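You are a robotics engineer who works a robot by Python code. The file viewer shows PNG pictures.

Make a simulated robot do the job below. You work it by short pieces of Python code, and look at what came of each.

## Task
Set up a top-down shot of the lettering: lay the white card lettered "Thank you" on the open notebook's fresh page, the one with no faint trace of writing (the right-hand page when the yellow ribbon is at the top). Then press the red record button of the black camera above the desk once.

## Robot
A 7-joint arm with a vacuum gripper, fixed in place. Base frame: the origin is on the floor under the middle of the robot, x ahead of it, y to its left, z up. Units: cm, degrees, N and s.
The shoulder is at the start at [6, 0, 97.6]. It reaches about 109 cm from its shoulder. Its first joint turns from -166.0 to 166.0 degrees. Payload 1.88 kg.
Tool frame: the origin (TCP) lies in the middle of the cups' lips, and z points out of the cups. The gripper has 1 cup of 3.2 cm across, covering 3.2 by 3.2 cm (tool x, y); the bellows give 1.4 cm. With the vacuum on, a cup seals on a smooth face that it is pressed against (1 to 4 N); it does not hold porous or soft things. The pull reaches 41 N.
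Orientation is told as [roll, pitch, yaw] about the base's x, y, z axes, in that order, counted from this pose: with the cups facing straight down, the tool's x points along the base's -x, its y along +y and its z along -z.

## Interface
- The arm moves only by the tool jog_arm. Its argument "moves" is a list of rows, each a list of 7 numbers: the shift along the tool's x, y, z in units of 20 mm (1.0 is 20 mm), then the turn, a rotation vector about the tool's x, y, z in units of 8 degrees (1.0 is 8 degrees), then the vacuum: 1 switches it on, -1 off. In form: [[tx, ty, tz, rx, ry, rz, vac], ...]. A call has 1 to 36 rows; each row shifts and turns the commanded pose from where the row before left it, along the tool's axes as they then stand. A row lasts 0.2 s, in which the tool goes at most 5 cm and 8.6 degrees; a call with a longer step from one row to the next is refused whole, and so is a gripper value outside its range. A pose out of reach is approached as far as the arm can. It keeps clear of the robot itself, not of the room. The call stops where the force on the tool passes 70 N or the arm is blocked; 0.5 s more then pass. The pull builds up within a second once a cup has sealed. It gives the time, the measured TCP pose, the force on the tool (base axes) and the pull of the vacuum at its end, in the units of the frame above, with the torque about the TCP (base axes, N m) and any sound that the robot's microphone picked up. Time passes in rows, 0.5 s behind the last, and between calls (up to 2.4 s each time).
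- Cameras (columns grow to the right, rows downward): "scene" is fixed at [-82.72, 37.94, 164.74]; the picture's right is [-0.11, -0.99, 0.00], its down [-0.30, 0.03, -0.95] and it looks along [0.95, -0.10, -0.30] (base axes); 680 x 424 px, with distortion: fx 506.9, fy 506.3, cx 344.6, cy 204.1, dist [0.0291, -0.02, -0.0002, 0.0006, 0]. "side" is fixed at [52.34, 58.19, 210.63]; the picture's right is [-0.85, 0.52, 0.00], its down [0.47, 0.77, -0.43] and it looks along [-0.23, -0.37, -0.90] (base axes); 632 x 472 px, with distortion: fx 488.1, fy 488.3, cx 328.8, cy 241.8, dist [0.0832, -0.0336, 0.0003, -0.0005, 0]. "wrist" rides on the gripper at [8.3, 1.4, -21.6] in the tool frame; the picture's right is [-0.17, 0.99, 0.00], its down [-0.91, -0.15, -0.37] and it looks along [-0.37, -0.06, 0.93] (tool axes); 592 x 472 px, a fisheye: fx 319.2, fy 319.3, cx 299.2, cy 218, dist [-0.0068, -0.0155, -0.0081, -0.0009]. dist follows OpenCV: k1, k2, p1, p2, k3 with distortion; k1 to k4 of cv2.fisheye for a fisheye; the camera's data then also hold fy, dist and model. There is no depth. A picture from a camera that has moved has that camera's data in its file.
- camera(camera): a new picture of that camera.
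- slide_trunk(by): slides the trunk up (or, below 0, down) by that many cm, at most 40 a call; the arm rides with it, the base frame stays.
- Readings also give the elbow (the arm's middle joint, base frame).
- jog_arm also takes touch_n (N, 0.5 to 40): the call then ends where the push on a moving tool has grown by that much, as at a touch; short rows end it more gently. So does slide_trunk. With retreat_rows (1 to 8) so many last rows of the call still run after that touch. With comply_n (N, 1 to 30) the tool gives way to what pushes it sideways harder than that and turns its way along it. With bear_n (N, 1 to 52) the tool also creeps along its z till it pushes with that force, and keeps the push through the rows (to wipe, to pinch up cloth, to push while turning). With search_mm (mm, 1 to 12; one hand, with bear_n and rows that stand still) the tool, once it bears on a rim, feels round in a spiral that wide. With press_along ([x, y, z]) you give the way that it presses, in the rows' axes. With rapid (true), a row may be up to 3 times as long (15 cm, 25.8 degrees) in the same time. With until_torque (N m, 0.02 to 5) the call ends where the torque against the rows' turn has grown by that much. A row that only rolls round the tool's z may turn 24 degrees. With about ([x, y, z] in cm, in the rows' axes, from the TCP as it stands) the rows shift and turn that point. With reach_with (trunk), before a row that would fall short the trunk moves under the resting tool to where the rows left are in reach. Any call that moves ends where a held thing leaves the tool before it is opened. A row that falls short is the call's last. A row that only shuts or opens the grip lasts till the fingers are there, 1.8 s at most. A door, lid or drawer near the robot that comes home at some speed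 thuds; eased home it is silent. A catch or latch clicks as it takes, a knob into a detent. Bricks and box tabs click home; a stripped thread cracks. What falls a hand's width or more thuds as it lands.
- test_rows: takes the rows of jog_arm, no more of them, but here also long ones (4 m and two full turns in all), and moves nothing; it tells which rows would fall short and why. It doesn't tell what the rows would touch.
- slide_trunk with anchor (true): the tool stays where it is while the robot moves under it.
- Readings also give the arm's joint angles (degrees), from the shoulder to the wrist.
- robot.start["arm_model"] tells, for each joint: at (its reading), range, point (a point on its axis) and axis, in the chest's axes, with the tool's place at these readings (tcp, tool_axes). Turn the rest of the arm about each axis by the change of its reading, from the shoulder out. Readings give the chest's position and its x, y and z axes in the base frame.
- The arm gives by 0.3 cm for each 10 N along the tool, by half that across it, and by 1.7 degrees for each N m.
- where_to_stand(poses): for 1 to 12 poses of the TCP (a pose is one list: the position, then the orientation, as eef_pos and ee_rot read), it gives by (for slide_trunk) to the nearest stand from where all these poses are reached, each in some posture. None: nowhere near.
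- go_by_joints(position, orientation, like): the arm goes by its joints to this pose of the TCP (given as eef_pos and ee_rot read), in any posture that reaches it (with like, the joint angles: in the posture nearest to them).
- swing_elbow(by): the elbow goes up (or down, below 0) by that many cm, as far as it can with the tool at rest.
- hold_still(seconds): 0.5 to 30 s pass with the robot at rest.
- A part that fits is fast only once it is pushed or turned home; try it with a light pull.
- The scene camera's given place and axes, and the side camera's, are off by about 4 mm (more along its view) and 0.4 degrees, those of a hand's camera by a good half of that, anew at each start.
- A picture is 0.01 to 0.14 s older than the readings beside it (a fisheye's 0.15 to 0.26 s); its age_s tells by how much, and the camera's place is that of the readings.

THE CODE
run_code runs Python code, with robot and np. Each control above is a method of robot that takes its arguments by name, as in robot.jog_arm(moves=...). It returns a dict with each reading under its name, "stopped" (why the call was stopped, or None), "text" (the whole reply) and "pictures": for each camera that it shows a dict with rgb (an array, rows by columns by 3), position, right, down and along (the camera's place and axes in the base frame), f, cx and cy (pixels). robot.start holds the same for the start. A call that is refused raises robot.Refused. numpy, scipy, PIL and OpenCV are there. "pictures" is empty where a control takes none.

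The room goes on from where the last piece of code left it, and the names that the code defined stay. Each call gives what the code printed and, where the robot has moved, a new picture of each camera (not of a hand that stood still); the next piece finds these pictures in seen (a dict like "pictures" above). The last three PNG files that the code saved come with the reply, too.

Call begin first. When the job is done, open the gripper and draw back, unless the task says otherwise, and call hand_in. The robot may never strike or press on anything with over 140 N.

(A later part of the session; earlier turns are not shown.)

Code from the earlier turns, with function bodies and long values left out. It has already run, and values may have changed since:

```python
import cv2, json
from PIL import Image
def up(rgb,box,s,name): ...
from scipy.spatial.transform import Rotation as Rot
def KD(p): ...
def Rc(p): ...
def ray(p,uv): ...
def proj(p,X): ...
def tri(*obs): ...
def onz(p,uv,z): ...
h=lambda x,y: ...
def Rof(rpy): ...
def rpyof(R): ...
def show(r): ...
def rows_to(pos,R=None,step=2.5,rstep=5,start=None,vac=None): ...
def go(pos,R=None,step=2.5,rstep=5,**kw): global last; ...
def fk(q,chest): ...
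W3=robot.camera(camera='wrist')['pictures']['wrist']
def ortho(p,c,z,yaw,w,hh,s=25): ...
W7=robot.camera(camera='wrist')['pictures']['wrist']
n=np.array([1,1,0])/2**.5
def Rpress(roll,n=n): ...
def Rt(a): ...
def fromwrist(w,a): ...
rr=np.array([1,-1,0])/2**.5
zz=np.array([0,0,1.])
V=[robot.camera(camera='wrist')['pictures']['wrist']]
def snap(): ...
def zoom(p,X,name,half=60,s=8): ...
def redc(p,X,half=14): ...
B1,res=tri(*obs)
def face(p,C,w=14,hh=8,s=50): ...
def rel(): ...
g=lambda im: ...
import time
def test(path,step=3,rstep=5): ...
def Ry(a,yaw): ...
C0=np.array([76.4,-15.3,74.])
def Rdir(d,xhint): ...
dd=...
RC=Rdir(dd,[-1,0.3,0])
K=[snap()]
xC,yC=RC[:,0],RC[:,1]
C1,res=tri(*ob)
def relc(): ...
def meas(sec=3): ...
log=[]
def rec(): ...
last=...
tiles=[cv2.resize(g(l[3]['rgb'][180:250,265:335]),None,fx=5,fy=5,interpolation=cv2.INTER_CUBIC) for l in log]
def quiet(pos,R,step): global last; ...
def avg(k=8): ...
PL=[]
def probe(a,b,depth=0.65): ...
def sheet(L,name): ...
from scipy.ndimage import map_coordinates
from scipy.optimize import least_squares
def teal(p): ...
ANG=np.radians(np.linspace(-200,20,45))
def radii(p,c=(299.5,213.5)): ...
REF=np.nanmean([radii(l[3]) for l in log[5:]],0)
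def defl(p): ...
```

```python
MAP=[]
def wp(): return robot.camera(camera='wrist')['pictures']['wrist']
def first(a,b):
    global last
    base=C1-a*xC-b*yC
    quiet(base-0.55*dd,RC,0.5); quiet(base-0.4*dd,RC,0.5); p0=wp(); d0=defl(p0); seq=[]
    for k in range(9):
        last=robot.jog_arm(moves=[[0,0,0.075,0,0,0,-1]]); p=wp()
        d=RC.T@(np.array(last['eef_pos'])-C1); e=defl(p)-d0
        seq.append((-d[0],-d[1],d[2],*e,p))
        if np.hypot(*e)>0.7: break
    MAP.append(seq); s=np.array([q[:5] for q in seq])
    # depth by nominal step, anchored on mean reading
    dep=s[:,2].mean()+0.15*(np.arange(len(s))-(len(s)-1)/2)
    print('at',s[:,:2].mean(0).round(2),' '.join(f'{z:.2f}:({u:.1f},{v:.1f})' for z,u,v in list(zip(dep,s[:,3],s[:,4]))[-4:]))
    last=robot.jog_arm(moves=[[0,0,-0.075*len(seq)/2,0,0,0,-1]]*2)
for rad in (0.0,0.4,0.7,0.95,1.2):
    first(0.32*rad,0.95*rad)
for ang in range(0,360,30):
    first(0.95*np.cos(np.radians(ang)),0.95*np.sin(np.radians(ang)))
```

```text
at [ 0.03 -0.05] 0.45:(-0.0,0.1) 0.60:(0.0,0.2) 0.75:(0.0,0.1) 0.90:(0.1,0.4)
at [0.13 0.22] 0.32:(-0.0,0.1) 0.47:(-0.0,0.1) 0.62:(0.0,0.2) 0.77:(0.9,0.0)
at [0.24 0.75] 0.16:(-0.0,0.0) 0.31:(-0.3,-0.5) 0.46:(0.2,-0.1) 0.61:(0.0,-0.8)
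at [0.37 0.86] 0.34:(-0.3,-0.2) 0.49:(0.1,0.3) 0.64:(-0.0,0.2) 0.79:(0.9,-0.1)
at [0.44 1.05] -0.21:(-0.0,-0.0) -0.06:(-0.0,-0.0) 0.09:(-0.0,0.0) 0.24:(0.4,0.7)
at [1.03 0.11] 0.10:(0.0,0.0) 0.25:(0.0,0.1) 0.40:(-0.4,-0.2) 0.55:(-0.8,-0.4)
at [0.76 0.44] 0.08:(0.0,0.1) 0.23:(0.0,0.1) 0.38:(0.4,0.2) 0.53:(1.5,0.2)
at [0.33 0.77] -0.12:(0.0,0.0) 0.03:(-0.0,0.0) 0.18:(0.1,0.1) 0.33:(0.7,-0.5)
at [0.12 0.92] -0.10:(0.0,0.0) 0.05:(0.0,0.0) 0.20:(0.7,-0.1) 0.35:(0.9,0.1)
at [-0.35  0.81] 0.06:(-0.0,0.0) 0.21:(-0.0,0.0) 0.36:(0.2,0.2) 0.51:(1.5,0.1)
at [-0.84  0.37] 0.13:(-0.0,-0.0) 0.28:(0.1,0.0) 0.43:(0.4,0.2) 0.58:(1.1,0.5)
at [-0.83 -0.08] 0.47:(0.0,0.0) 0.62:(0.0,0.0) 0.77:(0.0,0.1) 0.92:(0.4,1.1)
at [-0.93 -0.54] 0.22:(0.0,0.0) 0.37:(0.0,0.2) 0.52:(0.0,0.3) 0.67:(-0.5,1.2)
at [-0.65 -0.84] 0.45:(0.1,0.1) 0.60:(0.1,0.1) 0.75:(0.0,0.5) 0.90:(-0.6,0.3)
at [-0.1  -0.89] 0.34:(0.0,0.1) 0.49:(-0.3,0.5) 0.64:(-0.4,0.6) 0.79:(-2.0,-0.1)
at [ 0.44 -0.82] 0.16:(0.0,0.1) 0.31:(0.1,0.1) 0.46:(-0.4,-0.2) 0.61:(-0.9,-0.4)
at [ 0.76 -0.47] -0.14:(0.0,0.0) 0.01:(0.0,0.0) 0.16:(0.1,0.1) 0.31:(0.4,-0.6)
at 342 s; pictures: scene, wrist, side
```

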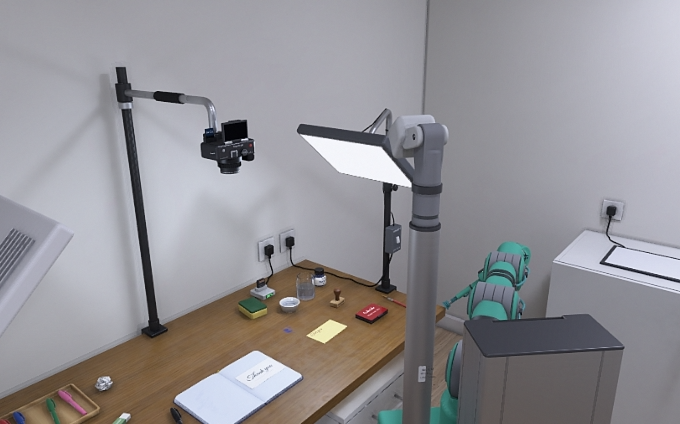

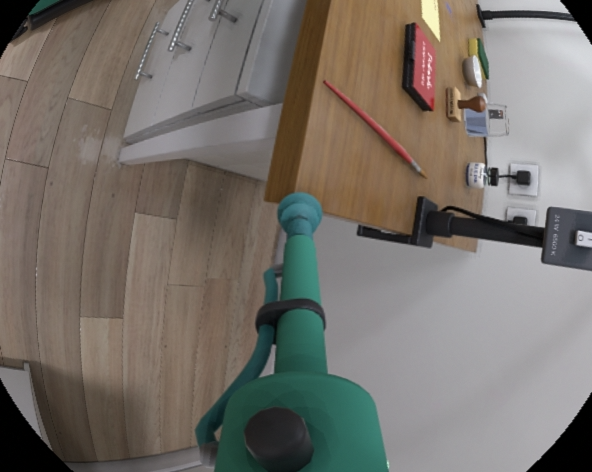

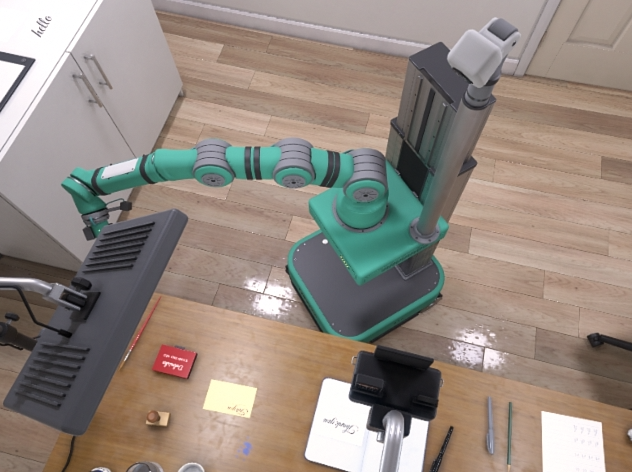

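```python
DATA=np.array([(0.03,-0.05,.85),(0.13,0.22,.66),(0.24,0.75,.22),(0.37,0.86,.22),(0.44,1.05,.12),(1.03,.11,.3),(.76,.44,.3),(.33,.77,.18),(.12,.92,.08),(-.35,.81,.32),(-.84,.37,.37),(-.83,-.08,.78),(-.93,-.54,.45),(-.65,-.84,.65),(-.1,-.89,.4),(.44,-.82,.36),(.76,-.47,.17),(0.61,1.41,0.6),(-0.39,0.02,0.8)])
Em=np.array([RC.T@e for e in (n,-rr,-zz)])
def pred(N,x,ab):
    R_,rho,ph,dx,dy,dz=x
    an=ph+2*np.pi*np.arange(N)/N; c=np.c_[R_*np.cos(an),R_*np.sin(an),-rho*np.ones(N)]
    lo=np.full(len(ab),-1.);hi=np.full(len(ab),3.)
    for i in range(22):
        m=(lo+hi)/2; tip=np.c_[ab[:,0]+dx,ab[:,1]+dy,-(m+dz)]
        q=(c[None]-tip[:,None])@Em.T; dist=np.linalg.norm(np.minimum(q,0),axis=2).min(1)
        hit=dist<rho; hi=np.where(hit,m,hi); lo=np.where(hit,lo,m)
    return (lo+hi)/2
FIT={}
for N in (3,4,5,6,8,12):
    best=None
    for ph in np.linspace(0,2*np.pi/N,6,endpoint=False):
      for R_,rho in ((1.1,.3),(1.3,.2),(.9,.5)):
        f=lambda x:np.r_[pred(N,x,DATA[:,:2])-DATA[:,2],x[3:]*0.5]
        s=least_squares(f,[R_,rho,ph,0,0,0],diff_step=None,x_scale=1,bounds=([.3,.05,-7,-.5,-.5,-.5],[1.7,1.,7,.5,.5,.5]),jac=lambda x:np.array([(f(x+e)-f(x-e))/0.02 for e in np.eye(6)*0.01]).T)
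        if best is None or s.cost<best.cost: best=s
    FIT[N]=best.x; x=best.x
    print(N,'rms',np.sqrt(2*best.cost/len(DATA)).round(3),'R,rho',x[:2].round(2),'phase',(np.degrees(x[2])%(360/N)).round(0),'off',x[3:].round(2))
```

```text
3 rms 0.152 R,rho [1.58 0.67] phase 94.0 off [0.13 0.21 0.28]
4 rms 0.123 R,rho [1.46 0.83] phase 88.0 off [0.22 0.28 0.02]
5 rms 0.079 R,rho [1.21 0.48] phase 60.0 off [ 0.28  0.14 -0.1 ]
6 rms 0.094 R,rho [1.24 0.46] phase 51.0 off [ 0.3   0.16 -0.09]
8 rms 0.07 R,rho [1.45 0.3 ] phase 43.0 off [0.04 0.1  0.11]
12 rms 0.106 R,rho [1.36 0.16] phase 20.0 off [0.02 0.1  0.01]
at 342 s; pictures: none, as the robot has not moved
```

```python
quiet(C1-0.6*dd,RC,0.5); quiet(C1+1.1*dd,RC,0.2)
CL=[]
for k in range(7):
    F,Tq=avg(6); p=wp(); d=RC.T@(np.array(last['eef_pos'])-C1); CL.append((d,F,Tq,p))
    print(d.round(2),F.round(2),Tq.round(3),defl(p).round(1))
    if F[2]<-7 or k==6: break
    last=robot.jog_arm(moves=[[0,0,0.045,0,0,0,-1]]*2)
quiet(C1-3*dd,RC,0.4)
sheet(CL,'a.png')
```

```text
[-0.05  0.01  0.97] [ 0.41 -0.11 -0.99] [ 0.021 -0.017  0.003] [-0.1  0.7]
[0.13 0.09 1.18] [-0.34 -0.26 -2.09] [-0.028 -0.003  0.001] [0.5 2.5]
[-0.05 -0.02  1.37] [-0.02  0.   -2.69] [-0.011  0.001  0.005] [0.1 2.2]
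[ 0.08 -0.02  1.39] [-0.39 -0.37 -3.2 ] [-0.002  0.008  0.009] [0.7 3.8]
[-0.17  0.04  1.72] [ 0.31 -0.27 -3.99] [-0.021 -0.009  0.009] [0.4 3. ]
[-0.05 -0.    1.77] [ 0.11 -0.67 -4.65] [-0.004 -0.008  0.006] [0.2 4. ]
[-0.11 -0.07  1.89] [-0.07 -0.34 -4.71] [-0.01  -0.006 -0.01 ] [0.5 4.8]
at 374 s; pictures: scene, wrist, side, a.png
```

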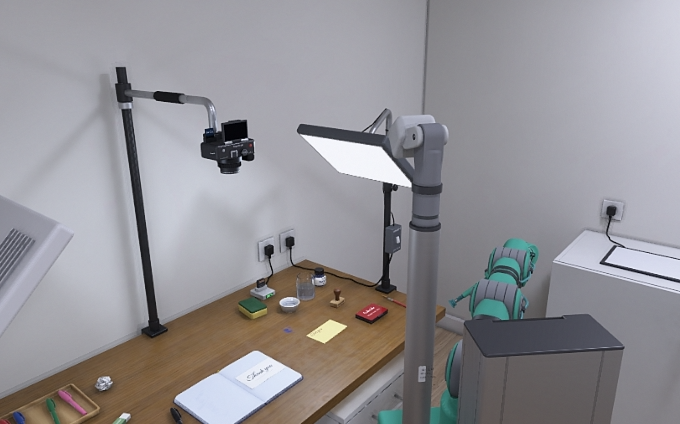

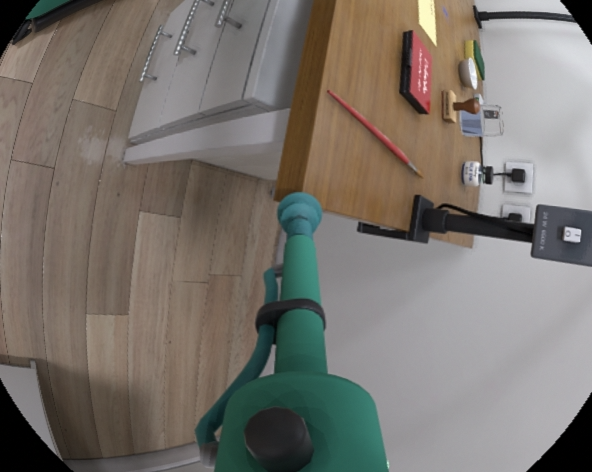

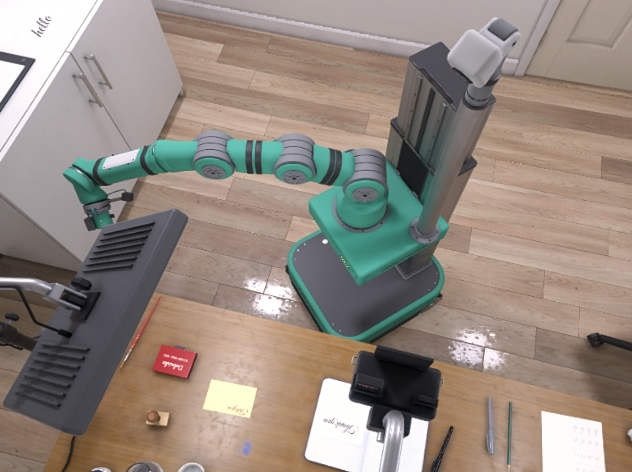

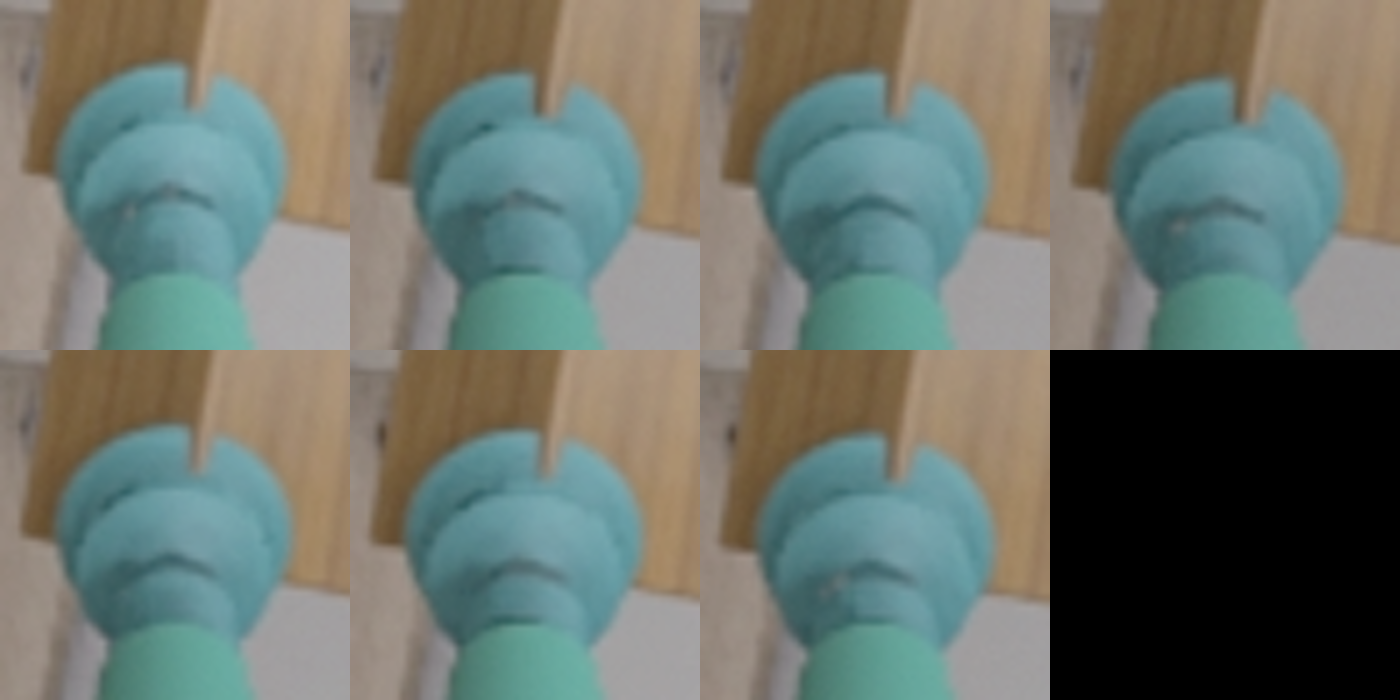

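```python
t0=time.time()
def collar(p,p0):
    f=lambda q:cv2.GaussianBlur(q['rgb'][...,1].astype(np.float32),(0,0),0.7)
    A,Bm=f(p0),f(p); Y,X=np.mgrid[212:224,290:310].astype(float); a=A[212:224,290:310].ravel(); a=(a-a.mean())/a.std()
    def res(x):
        b=map_coordinates(Bm,[Y+x[1],X+x[0]],order=3,prefilter=False).ravel().astype(float); return (b-b.mean())/b.std()-a
    return least_squares(res,[0.,0.],jac=lambda x:np.array([(res(x+e)-res(x-e))/0.2 for e in np.eye(2)*0.1]).T).x
MAP2=[]
def first2(a,b):
    global last
    base=C1-a*xC-b*yC
    quiet(base-0.5*dd,RC,0.5); quiet(base-0.35*dd,RC,0.5); p0=wp(); d0=defl(p0); seq=[]
    for k in range(10):
        last=robot.jog_arm(moves=[[0,0,0.055,0,0,0,-1]]); p=wp()
        d=RC.T@(np.array(last['eef_pos'])-C1); e=defl(p)-d0; c=collar(p,p0)
        seq.append((-d[0],-d[1],d[2],*e,*c,p))
        if np.hypot(*c)>0.7: break
    MAP2.append(seq); s=np.array([q[:7] for q in seq])
    print('at',s[-3:,:2].mean(0).round(2),' '.join(f'{z:.2f}:({u:.1f},{v:.1f}|{c1:.1f},{c2:.1f})' for z,u,v,c1,c2 in s[-4:,2:]))
    last=robot.jog_arm(moves=[[0,0,-0.055*len(seq)/2,0,0,0,-1]]*2)
quiet(C1-0.6*dd,RC,0.6)
for ang in np.arange(-30,181,15):
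    first2(1.22*np.cos(np.radians(ang))-0.05,1.22*np.sin(np.radians(ang))-0.08)
print(time.time()-t0)
```

```text
at [ 0.98 -0.66] 0.21:(0.0,0.1|0.1,-0.0) 0.41:(-0.5,0.3|0.2,0.3) 0.33:(-0.7,0.6|-0.0,0.6) 0.42:(-0.8,0.5|0.0,1.1)
at [ 1.15 -0.33] -0.12:(0.1,0.1|0.3,0.2) 0.05:(0.5,0.2|0.1,0.3) 0.15:(0.9,0.2|-0.1,0.5) 0.45:(0.9,-0.6|-0.2,0.9)
at [ 1.06 -0.06] 0.28:(-0.5,-0.2|0.1,0.3) 0.32:(-1.1,-0.9|0.1,0.6) 0.38:(-0.5,-1.0|0.2,0.5) 0.53:(-1.3,-1.3|0.1,1.0)
at [1.21 0.31] 0.27:(-0.3,-0.4|0.1,0.1) 0.42:(-0.2,-0.1|0.1,0.1) 0.38:(-0.5,-0.3|-0.0,0.4) 0.45:(-0.5,-0.4|-0.1,1.0)
at [1.16 0.54] 0.24:(0.1,0.2|0.3,0.1) 0.25:(0.9,-0.2|0.2,0.1) 0.40:(1.0,0.1|-0.1,0.2) 0.46:(1.4,0.3|-0.2,0.9)
at [0.84 0.75] -0.03:(0.4,-0.1|0.1,0.3) 0.12:(1.2,0.1|0.0,0.3) 0.25:(1.4,-0.3|-0.1,0.6) 0.31:(2.2,-0.0|-0.3,0.8)
at [0.56 0.9 ] -0.00:(0.1,0.1|0.3,0.4) 0.05:(0.3,-0.2|0.2,0.3) 0.21:(0.0,-0.2|-0.1,0.5) 0.20:(-0.1,-0.1|-0.0,1.2)
at [0.38 1.07] 0.07:(-0.0,0.0|0.0,0.0) 0.19:(-0.0,0.0|-0.1,0.0) 0.35:(0.6,0.3|-0.0,0.3) 0.29:(1.0,0.8|-0.3,0.9)
at [-0.19  0.94] 0.27:(0.9,0.0|-0.0,0.3) 0.39:(1.8,0.2|-0.2,0.3) 0.34:(2.1,-0.0|-0.3,0.2) 0.56:(2.5,0.4|-0.5,0.8)
at [-0.4   1.04] 0.12:(1.4,0.0|0.0,0.0) 0.24:(1.6,0.2|-0.4,0.2) 0.48:(2.4,0.3|-0.4,0.1) 0.53:(2.5,1.0|-0.6,0.8)
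at [-0.56  0.92] 0.40:(1.6,0.2|-0.1,0.2) 0.47:(1.9,0.1|-0.3,0.6) 0.71:(2.7,0.1|-0.5,0.2) 0.68:(2.6,0.6|-0.5,0.8)
at [-0.96  1.  ] -0.08:(0.3,0.4|0.0,0.2) 0.04:(1.2,0.9|0.0,0.2) 0.01:(1.1,1.2|-0.2,0.3) 0.23:(1.1,2.2|-0.3,0.8)
at [-1.24  0.53] 0.24:(0.6,0.2|0.3,0.2) 0.18:(1.1,0.7|-0.1,0.3) 0.45:(1.6,0.3|-0.4,0.3) 0.53:(1.9,0.9|-0.3,0.8)
at [-1.17  0.15] 0.35:(0.0,0.0|-0.1,-0.0) 0.27:(-0.0,-0.0|-0.1,-0.0) 0.47:(0.2,0.1|0.1,0.1) 0.57:(0.6,0.4|-0.3,0.2)
at [-1.13 -0.07] 0.34:(-0.2,1.1|0.1,0.2) 0.45:(-0.2,1.3|0.0,0.3) 0.62:(0.1,1.3|0.1,0.2) 0.59:(-0.1,1.9|-0.0,0.3)
206.47519755363464
at 466 s; pictures: scene, wrist, side
```

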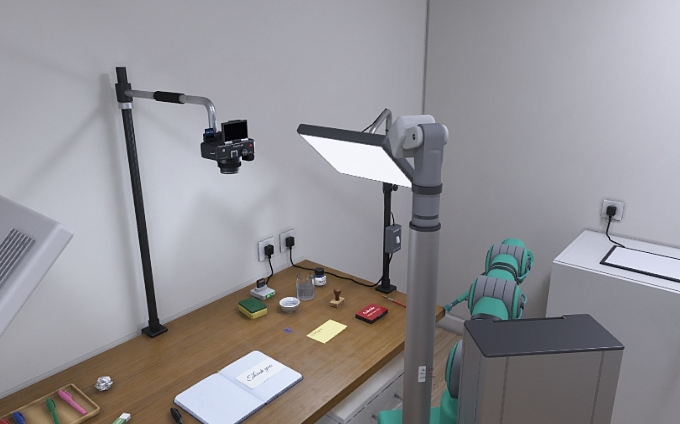

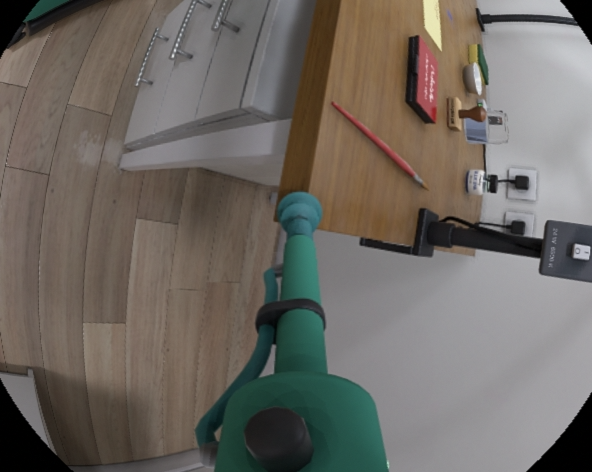

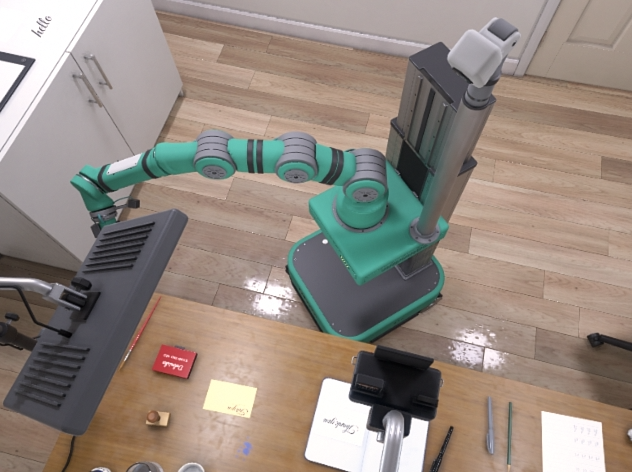

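```python
from scipy.optimize import minimize
from scipy.stats import norm
SM=[]
for seq in MAP2:
    for q in seq:
        m=max(np.hypot(q[3],q[4]),np.hypot(q[5],q[6])); 
        if m>0.35 or m<0.22: SM.append((q[0],q[1],q[2],m>0.35))
for seq in MAP:
    hit=False
    for q in seq:
        m=np.hypot(q[3],q[4]); hit=hit or m>0.35
        if hit or m<0.22: SM.append((q[0],q[1],q[2],hit))
SM.append((0.61,1.41,0.58,True))
SM=np.array(SM,float); print(len(SM),SM[:,3].sum())
def gap(N,x,P_):
    R_,rho,ph,dx,dy,dz=x[:6]
    an=ph+2*np.pi*np.arange(N)/N; c=np.c_[R_*np.cos(an),R_*np.sin(an),-rho*np.ones(N)]
    tip=np.c_[P_[:,0]+dx,P_[:,1]+dy,-(P_[:,2]+dz)]
    q=(c[None]-tip[:,None])@Em.T
    dist=np.linalg.norm(np.minimum(q,0),axis=2)-np.maximum(q.min(2),0)
    return dist.min(1)-rho
def nll(x,N):
    pc=0.01+0.98*norm.cdf(-gap(N,x,SM)/0.045)
    return -(SM[:,3]*np.log(pc)+(1-SM[:,3])*np.log(1-pc)).sum()+0.5*np.sum((x[3:6]/0.2)**2)+1e3*max(0,0.05-x[1])
FIT={}
for N in (3,4,5,6,7,8,10,12,16):
    best=None
    for ph in np.linspace(0,2*np.pi/N,5,endpoint=False):
      for R_,rho in ((1.3,.3),(1.4,.15),(1.1,.5)):
        s=minimize(nll,[R_,rho,ph,0.05,0.1,0.02],args=(N,),method='Powell')
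        if best is None or s.fun<best.fun: best=s
    FIT[N]=x=best.x
    print(N,'nll',round(best.fun,1),'R,rho',x[:2].round(2),'phase',(np.degrees(x[2])%(360/N)).round(0),'off',x[3:].round(2))
```

```text
227 88.0
3 nll 112.8 R,rho [ 4.68 10.05] phase 99.0 off [0.25 0.33 0.5 ]
4 nll 90.5 R,rho [3.33 4.  ] phase 68.0 off [0.3  0.2  0.51]
5 nll 64.9 R,rho [2.31 1.92] phase 60.0 off [0.16 0.16 0.28]
6 nll 68.0 R,rho [2.22 1.54] phase 1.0 off [0.11 0.31 0.25]
7 nll 67.5 R,rho [1.66 0.71] phase 41.0 off [0.12 0.06 0.15]
8 nll 44.2 R,rho [1.55 0.37] phase 45.0 off [0.05 0.13 0.16]
10 nll 64.4 R,rho [1.95 0.44] phase 3.0 off [-0.14  0.02  0.42]
12 nll 72.0 R,rho [1.36 0.05] phase 22.0 off [0.05 0.07 0.1 ]
16 nll 65.7 R,rho [1.35 0.05] phase 11.0 off [0.12 0.12 0.06]
at 466 s; pictures: none, as the robot has not moved
```

```python
for rho in (0.15,0.2,0.25,0.3,0.37,0.45):
    s=minimize(lambda y:nll(np.array([y[0],rho,0,y[1],y[2],y[3]]),8),[1.45,.05,.1,.1],method='Powell'); y=s.x
    al=np.radians(38); cx,cz=y[0]-y[1],-rho+y[3]
    print(rho,round(s.fun,1),y.round(2),'R+rho',round(y[0]+rho,2),'tip (x,z) in measured tool frame',round(cx+rho*np.sin(al),2),round(cz+rho*np.cos(al),2))
path=[(C0-8*dd-[8,0,0],RC),(np.array([50,-24,84.]),Rof([15,0,-15])),(np.array([40,0,88.]),Rof([0,0,0])),(np.array([47,26,81.]),Rt(38))]
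t=test(path,step=5,rstep=8); print(t)
if 'every row' in t[1]:
    for p,R in path: go(p,R,step=1.8,rstep=2.5)
```

```text
0.15 51.2 [1.46 0.03 0.1  0.21] R+rho 1.61 tip (x,z) in measured tool frame 1.52 0.17
0.2 48.2 [1.51 0.03 0.12 0.21] R+rho 1.71 tip (x,z) in measured tool frame 1.6 0.17
0.25 46.2 [1.52 0.03 0.12 0.19] R+rho 1.77 tip (x,z) in measured tool frame 1.64 0.14
0.3 44.9 [1.53 0.04 0.12 0.18] R+rho 1.83 tip (x,z) in measured tool frame 1.68 0.11
0.37 44.2 [1.55 0.04 0.13 0.16] R+rho 1.92 tip (x,z) in measured tool frame 1.73 0.08
0.45 44.8 [1.58 0.06 0.13 0.15] R+rho 2.03 tip (x,z) in measured tool frame 1.79 0.05
(22, 'every row is in reach')
{'stopped': None, 'time_s': 468.2, 'eef_pos': [66.99, -20.99, 79.25], 'ee_rot': [48.2, 1.7, -14.6], 'ft_force': [-0.5, -0.2, 0.0], 'pull': 0.0, 'joint angles': [37.7, 51.3, 14.1, 53.7, 9.5, 105.2, -68.2], 'elbow': [33.71, -21.73, 115.23]}
{'stopped': None, 'time_s': 472.0, 'eef_pos': [50.02, -24.04, 84.27], 'ee_rot': [15.1, 0.3, -14.9], 'ft_force': [-1.1, -0.5, -0.6], 'pull': 0.0, 'joint angles': [37.0, 11.3, 23.8, 88.0, -5.5, 75.3, -51.0], 'elbow': [20.64, -11.14, 131.71]}
{'stopped': None, 'time_s': 475.5, 'eef_pos': [40.05, 0.1, 87.91], 'ee_rot': [-0.4, -0.1, 0.0], 'ft_force': [-1.2, 0.6, -0.9], 'pull': 0.1, 'joint angles': [-0.6, -19.6, 26.5, 115.9, -18.8, 67.0, -17.7], 'elbow': [5.54, 0.2, 135.74]}
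{'stopped': "stopped in row 22: the arm was blocked (arm near the robot's body); the commanded pose is now the measured one", 'time_s': 481.0, 'eef_pos': [45.66, 21.85, 82.12], 'ee_rot': [2.6, -31.9, 36.2], 'ft_force': [0.4, 0.8, -0.2], 'pull': 0.0, 'joint angles': [-21.8, -32.1, 54.6, 114.5, 34.7, 18.5, -55.2], 'elbow': [6.76, 0.33, 133.38]}
  >> stops so far: 1
  >> stopped in row 22: the arm was blocked (arm near the robot's body); the commanded pose is now the measured one
at 481 s; pictures: scene, wrist, side
```

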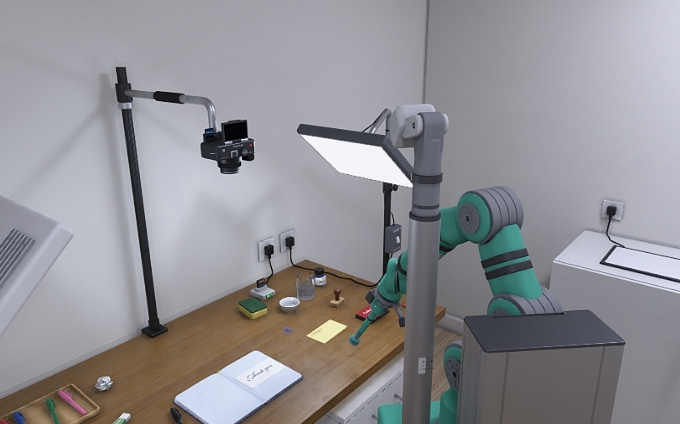

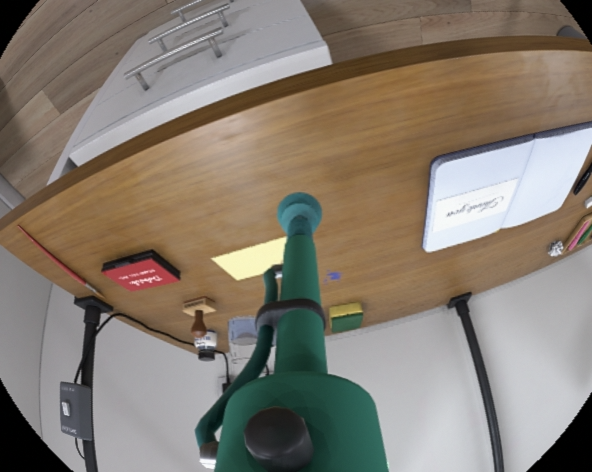

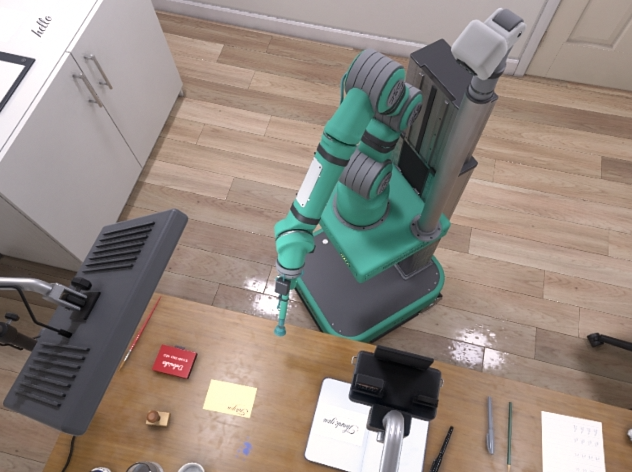

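```python
print(last['text'])
RH=Ry(38,-8)
path=[(np.array([52,30,86.]),Ry(28,-10)),(np.array([54,36,80.]),RH)]
t=test(path,step=2,rstep=3); print(t)
if 'every row' in t[1]:
    for p,R in path:
        go(p,R,step=1.0,rstep=1.5)
        if last['stopped']: break
```

```text
time_s: 481.0
eef_pos: [45.66, 21.85, 82.12]
ee_rot: [2.6, -31.9, 36.2]
ft_force: [0.4, 0.8, -0.2]
wrist_torque: [0.01, 0.0, 0.04]
pull: 0.0
joint angles: [-21.8, -32.1, 54.6, 114.5, 34.7, 18.5, -55.2]
elbow: [6.76, 0.33, 133.38]
joints allow a turn about the tool's z of: [280.0, 0.0]
trunk travel left (down, up): [-44.1, 14.9]
chest position: [-0.03, 0.16, 99.98]
chest axes: [[1.0, 0.0, 0.0001], [0.0, 1.0, -0.0005], [-0.0001, 0.0005, 1.0]]
stops so far: 1
stopped in row 22: the arm was blocked (arm near the robot's body); the commanded pose is now the measured one
(11, 'every row is in reach')
{'stopped': None, 'time_s': 484.0, 'eef_pos': [52.16, 29.85, 85.98], 'ee_rot': [0.0, -28.0, 34.9], 'ft_force': [-0.5, 0.2, -1.1], 'pull': 0.1, 'joint angles': [-31.9, -8.9, 34.6, 105.2, -1.9, 24.5, -12.8], 'elbow': [13.77, 4.98, 135.01]}
  >> stops so far: 1
{'stopped': None, 'time_s': 486.9, 'eef_pos': [54.01, 36.0, 80.18], 'ee_rot': [-0.1, -37.9, 37.1], 'ft_force': [-0.5, -0.9, 0.1], 'pull': 0.0, 'joint angles': [-36.8, -4.2, 42.3, 102.8, 4.6, 1.3, -5.5], 'elbow': [16.98, 8.32, 131.33]}
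  >> stops so far: 1
at 487 s; pictures: scene, wrist, side
```

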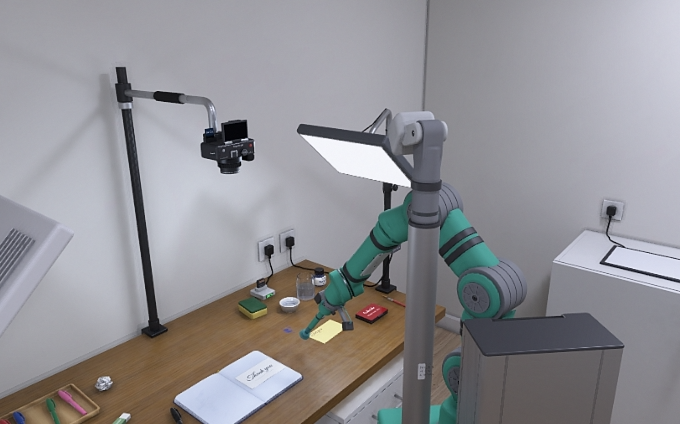

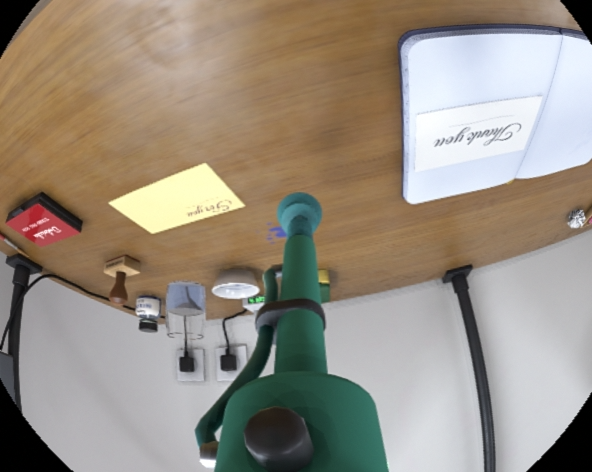

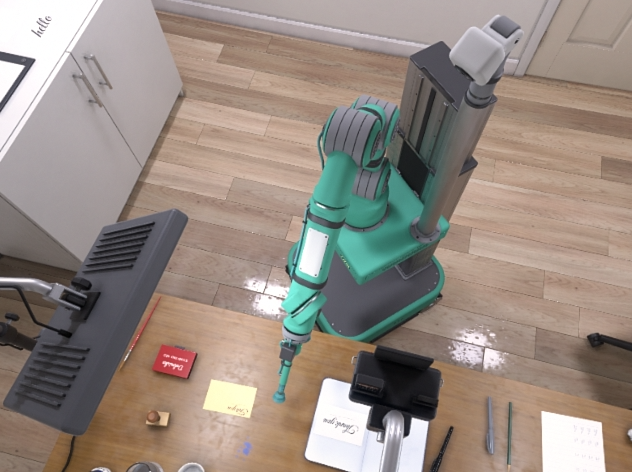

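```python
def avgb(k=5):
    a=[]
    for i in range(k):
        r=robot.hold_still(seconds=0.5); a.append(list(r['ft_force'])+list(r['wrist_torque']))
    a=np.array(a).mean(0); return a[:3],a[3:]
go([54,36,75.6],RH,step=0.5,touch_n=4)
RL=[]
if not last['stopped']:
  for k in range(12):
    F,Tq=avgb(); p=wp(); RL.append((np.array(last['eef_pos']),F,Tq,p))
    print(last['eef_pos'],F.round(1),(RH.T@F).round(1),(defl(p)-defl(RL[0][3])).round(1),collar(p,RL[0][3]).round(1),last['joint angles'][4:])
    if F[2]>7.5 or k==11: break
    last=robot.jog_arm(moves=[[0,0,0.0625,0,0,0,-1]]*2)
    if last['stopped']: print(last['stopped']); break
  last=robot.jog_arm(moves=[[0,0,-0.25,0,0,0,-1]]*8); show(last)
  sheet(RL,'a.png')
```

```text
{'stopped': None, 'time_s': 489.5, 'eef_pos': [53.95, 35.88, 75.49], 'ee_rot': [-0.2, -37.9, 37.2], 'ft_force': [-0.8, 0.6, -0.7], 'pull': 0.1, 'joint angles': [-36.8, -5.0, 46.2, 100.5, 5.4, 0.5, -5.9], 'elbow': [17.13, 8.6, 126.93]}
  >> stops so far: 1
[53.95, 35.88, 75.49] [ 0.2  0.1 -0.1] [-0.1 -0.   0.2] [0. 0.] [0. 0.] [5.4, 0.5, -5.9]
[54.06, 36.02, 75.36] [-0.   0.2 -0.4] [0.1 0.1 0.3] [0.1 0.1] [ 0. -0.] [5.5, 0.5, -6.1]
[54.23, 36.09, 75.01] [-0.3 -0.1  0.2] [ 0.1  0.1 -0.3] [0.2 0.3] [0. 0.] [5.8, 0.6, -6.3]
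[54.37, 36.16, 74.96] [ 0.2 -0.1  0.7] [-0.5 -0.2 -0.5] [0.2 0.8] [0.1 0.7] [6.0, 0.7, -6.6]
[54.51, 36.3, 74.65] [-0.2  0.6  1.4] [-1.   0.6 -1. ] [0.  0.7] [0.2 1.4] [6.1, 0.9, -6.9]
[54.54, 36.23, 74.6] [0.1 0.4 2.6] [-1.9  0.2 -1.8] [0.3 1. ] [0.1 2.5] [6.3, 1.0, -7.2]
[54.75, 36.43, 74.45] [ 0.5 -0.4  2.9] [-1.9 -0.6 -2.2] [0.2 0.6] [0.1 3.4] [6.5, 1.1, -7.4]
[54.9, 36.55, 74.28] [0.5 0.1 4.1] [-2.9 -0.2 -2.9] [-0.1  0.8] [0.5 3.9] [6.6, 1.1, -7.6]
[54.94, 36.65, 74.17] [0.2 0.5 5.6] [-3.8  0.3 -4.1] [1.1 1.7] [0.  5.4] [6.7, 1.2, -7.8]
[55.05, 36.75, 74.03] [0.5 0.7 5.8] [-4.2  0.2 -4. ] [1.  1.4] [-0.1  6.1] [6.8, 1.2, -7.9]
[55.24, 36.76, 73.91] [0.2 1.1 6.7] [-4.8  0.7 -4.8] [1.6 2.3] [-0.2  7.3] [6.9, 1.3, -8.0]
[55.35, 36.83, 73.69] [-0.8  0.   6.9] [-3.8  0.5 -5.8] [1.8 3. ] [0.3 8. ] [7.0, 1.5, -8.2]
{'stopped': None, 'time_s': 530.0, 'eef_pos': [53.35, 35.56, 76.49], 'ee_rot': [-0.2, -37.9, 37.3], 'ft_force': [-0.4, 0.5, -0.4], 'pull': 0.1, 'joint angles': [-36.7, -9.6, 49.8, 99.4, 3.8, 2.8, -5.5], 'elbow': [16.01, 7.72, 127.24]}
  >> stops so far: 1
at 530 s; pictures: scene, wrist, side, a.png
```

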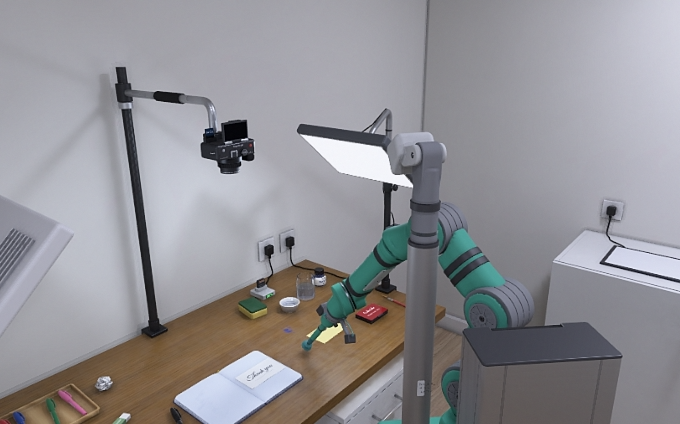

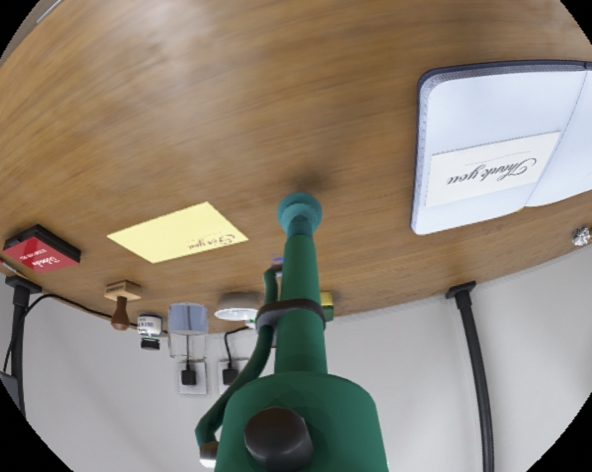

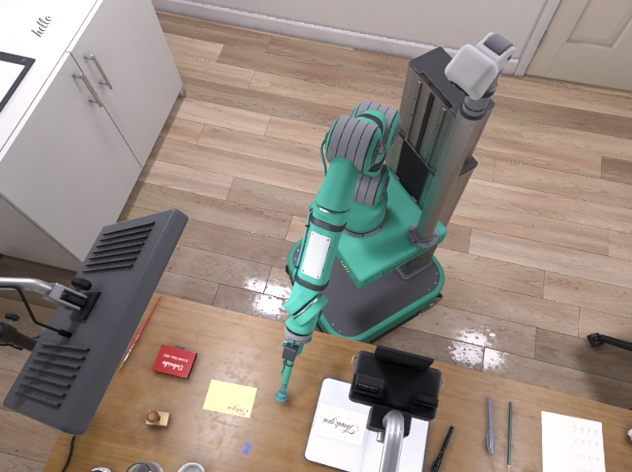

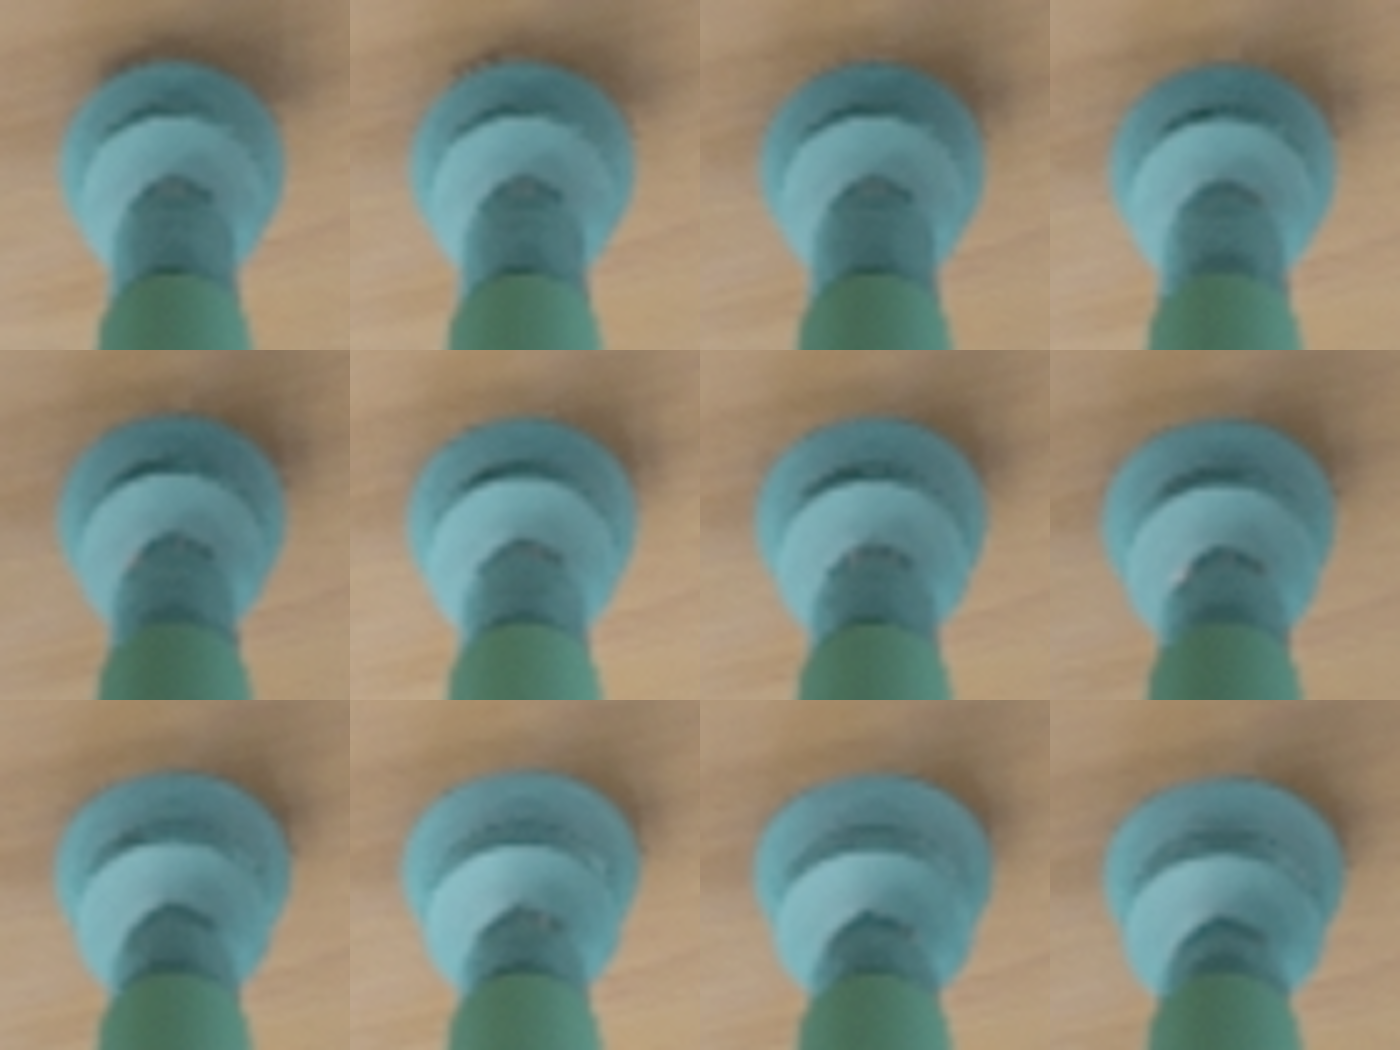

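```python
def run(path,step=1.5,rstep=2):
    t=test(path,step=4,rstep=6); print(t)
    if 'every row' not in t[1]: return False
    for p,R in path:
        go(p,R,step=step,rstep=rstep)
        if last['stopped']: return False
    return True
ok=run([(np.array([52,36,88.]),Ry(25,-6)),fromwrist([29,27,126],30),fromwrist([23,25,126],55)])
if ok:
    last=robot.slide_trunk(by=-20,anchor=True); show(last); print(last['chest position'])
```

```text
(13, 'every row is in reach')
{'stopped': None, 'time_s': 532.1, 'eef_pos': [51.9, 35.88, 87.99], 'ee_rot': [0.1, -24.9, 38.6], 'ft_force': [0.1, -0.4, 0.7], 'pull': 0.1, 'joint angles': [-37.6, -6.1, 32.8, 93.8, -9.3, 40.0, -12.1], 'elbow': [14.18, 6.52, 131.87]}
  >> stops so far: 1
{'stopped': None, 'time_s': 535.0, 'eef_pos': [39.98, 37.67, 99.6], 'ee_rot': [-0.2, -30.2, 45.2], 'ft_force': [-1.0, -0.5, 1.0], 'pull': 0.1, 'joint angles': [-49.5, -23.0, 27.7, 104.1, -16.2, 48.0, -6.0], 'elbow': [4.36, -1.53, 134.42]}
  >> stops so far: 1
{'stopped': None, 'time_s': 538.0, 'eef_pos': [40.78, 42.82, 108.44], 'ee_rot': [0.1, -54.9, 44.8], 'ft_force': [-0.2, 0.0, 0.0], 'pull': 0.0, 'joint angles': [-56.0, -34.7, 34.4, 107.6, -32.9, 23.4, 26.0], 'elbow': [2.01, -6.42, 133.63]}
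  >> stops so far: 1
{'stopped': None, 'time_s': 545.1, 'eef_pos': [40.81, 42.77, 108.39], 'ee_rot': [0.1, -54.9, 44.8], 'ft_force': [0.5, -0.4, -0.2], 'pull': 0.0, 'joint angles': [-55.9, -29.9, 27.1, 83.9, -26.6, 52.8, 1.5], 'elbow': [1.94, -5.36, 116.35]}
  >> stops so far: 1
[-0.11, 0.07, 78.85]
at 545 s; pictures: scene, wrist, side
```

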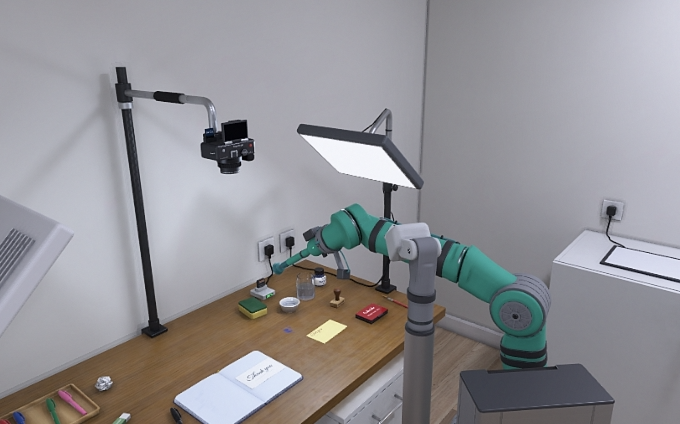

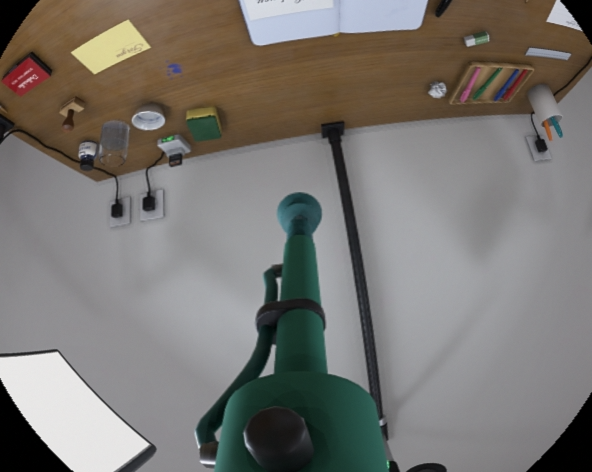

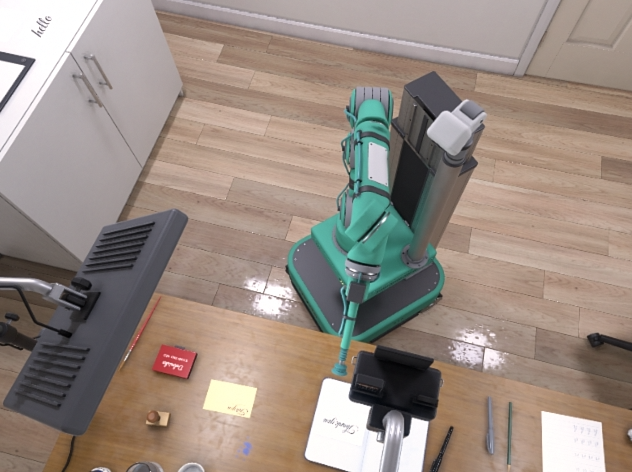

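```python
ok=run([fromwrist([19,26,119],85)])
if ok:
    last=robot.slide_trunk(by=-14,anchor=True); show(last); print(last['chest position'])
def Redge(al,psi):
    al,psi=np.radians([al,psi]); s=-np.cos(psi)*zz-np.sin(psi)*rr   # side the tool comes from
    z=np.cos(al)*n-np.sin(al)*s; x=np.sin(al)*n+np.cos(al)*s
    return np.array([x,np.cross(z,x),z]).T
TIP=np.array([1.63,0,-0.03])
for al,psi in ((36,0),(36,12),(36,25),(36,40)):
    R=Redge(al,psi); Tc=B1-R@TIP
    print(al,psi,test([(Tc-6*R[:,2]-2*n,R),(Tc-2*R[:,2],R),(Tc+2.5*R[:,2],R)],step=3,rstep=5))
```

```text
(6, 'every row is in reach')
{'stopped': None, 'time_s': 548.8, 'eef_pos': [40.35, 47.53, 116.36], 'ee_rot': [-2.0, -85.0, 47.2], 'ft_force': [0.1, -0.2, -0.1], 'pull': 0.0, 'joint angles': [-63.3, -45.6, 49.5, 80.9, -66.8, 23.9, 54.6], 'elbow': [1.94, -7.8, 111.76]}
  >> stops so far: 1
{'stopped': None, 'time_s': 551.2, 'eef_pos': [40.34, 47.45, 116.56], 'ee_rot': [-2.2, -85.1, 47.4], 'ft_force': [-0.6, -0.2, -0.1], 'pull': 0.0, 'joint angles': [-63.3, -44.6, 49.0, 77.5, -61.4, 25.7, 47.7], 'elbow': [2.37, -7.39, 110.08]}
  >> stops so far: 1
[0.08, 0.16, 76.18]
36 0 (13, 'every row is in reach')
36 12 (13, 'every row is in reach')
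36 25 (14, 'every row is in reach')
36 40 (16, 'every row is in reach')
at 551 s; pictures: scene, wrist, side
```

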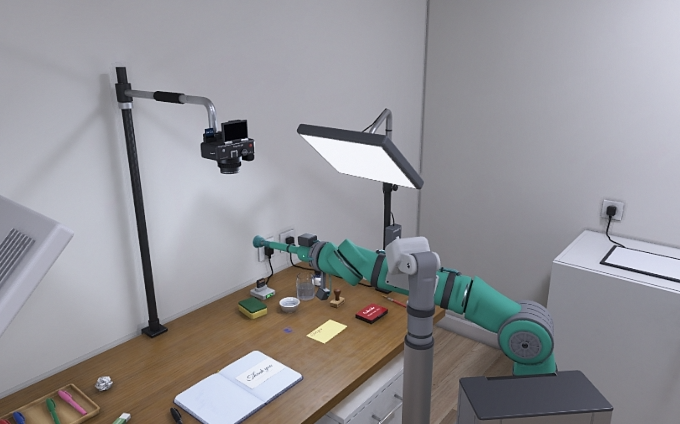

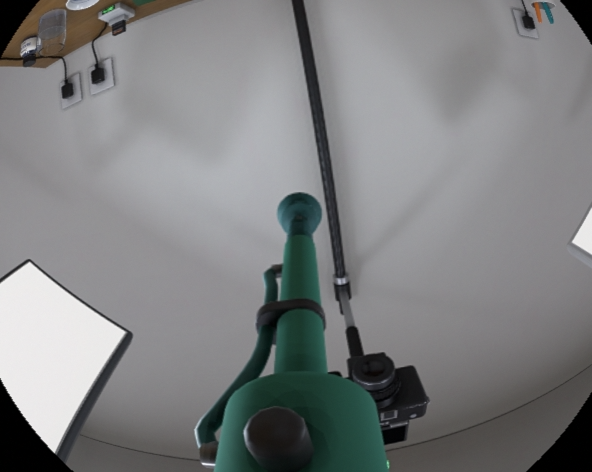

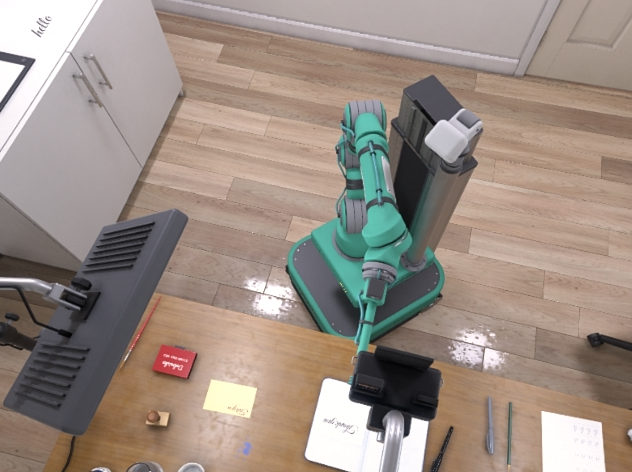

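```python
print(last['text'])
RE=Redge(36,10); Tc=B1-RE@TIP
mid=Rot.from_matrix([Rof(last['ee_rot']),RE]).mean().as_matrix()
ok=run([(B1-7*n-14*zz+0*rr,mid),(Tc-5*RE[:,2]-3*n,RE)],step=1.0,rstep=1.2)
print(last['chest position'],fk(last['joint angles'],last['chest position'])[0].round(1).tolist())
p=snap(); zoom(p,B1-2*rr,'a.png')
```

```text
time_s: 551.2
eef_pos: [40.34, 47.45, 116.56]
ee_rot: [-2.2, -85.1, 47.4]
ft_force: [-0.6, -0.2, -0.1]
wrist_torque: [0.03, 0.02, 0.0]
pull: 0.0
joint angles: [-63.3, -44.6, 49.0, 77.5, -61.4, 25.7, 47.7]
elbow: [2.37, -7.39, 110.08]
out of reach, approached as far as the arm can: row 1
trunk travel left (down, up): [-20.6, 38.4]
chest position: [0.08, 0.16, 76.18]
chest axes: [[1.0, 0.0, 0.0003], [0.0, 1.0, -0.0005], [-0.0003, 0.0005, 1.0]]
stops so far: 1
(8, 'every row is in reach')
{'stopped': None, 'time_s': 555.9, 'eef_pos': [34.7, 42.79, 127.73], 'ee_rot': [161.3, -74.1, -117.6], 'ft_force': [-0.5, 0.0, -0.4], 'pull': 0.1, 'joint angles': [-72.9, -63.9, 70.9, 65.0, -97.2, 33.4, 76.7], 'elbow': [2.51, -11.0, 104.1]}
  >> stops so far: 1
{'stopped': None, 'time_s': 559.9, 'eef_pos': [33.24, 42.41, 140.13], 'ee_rot': [163.5, -52.4, -121.8], 'ft_force': [0.2, -0.3, -0.5], 'pull': 0.1, 'joint angles': [-74.3, -59.3, 85.4, 39.0, -127.8, 38.6, 101.3], 'elbow': [4.67, -4.61, 102.54]}
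  >> stops so far: 1
[0.07, 0.16, 76.18] [[6.1, 0.1, 58.9], [6.1, 0.1, 76.2], [1.5, -16.3, 86.4], [4.8, -4.5, 102.4], [7.3, 4.6, 111.2], [13.7, 27.3, 122.1], [18.2, 30.8, 126.2], [33.4, 42.4, 140.0]]
at 560 s; pictures: scene, wrist, side, a.png
```

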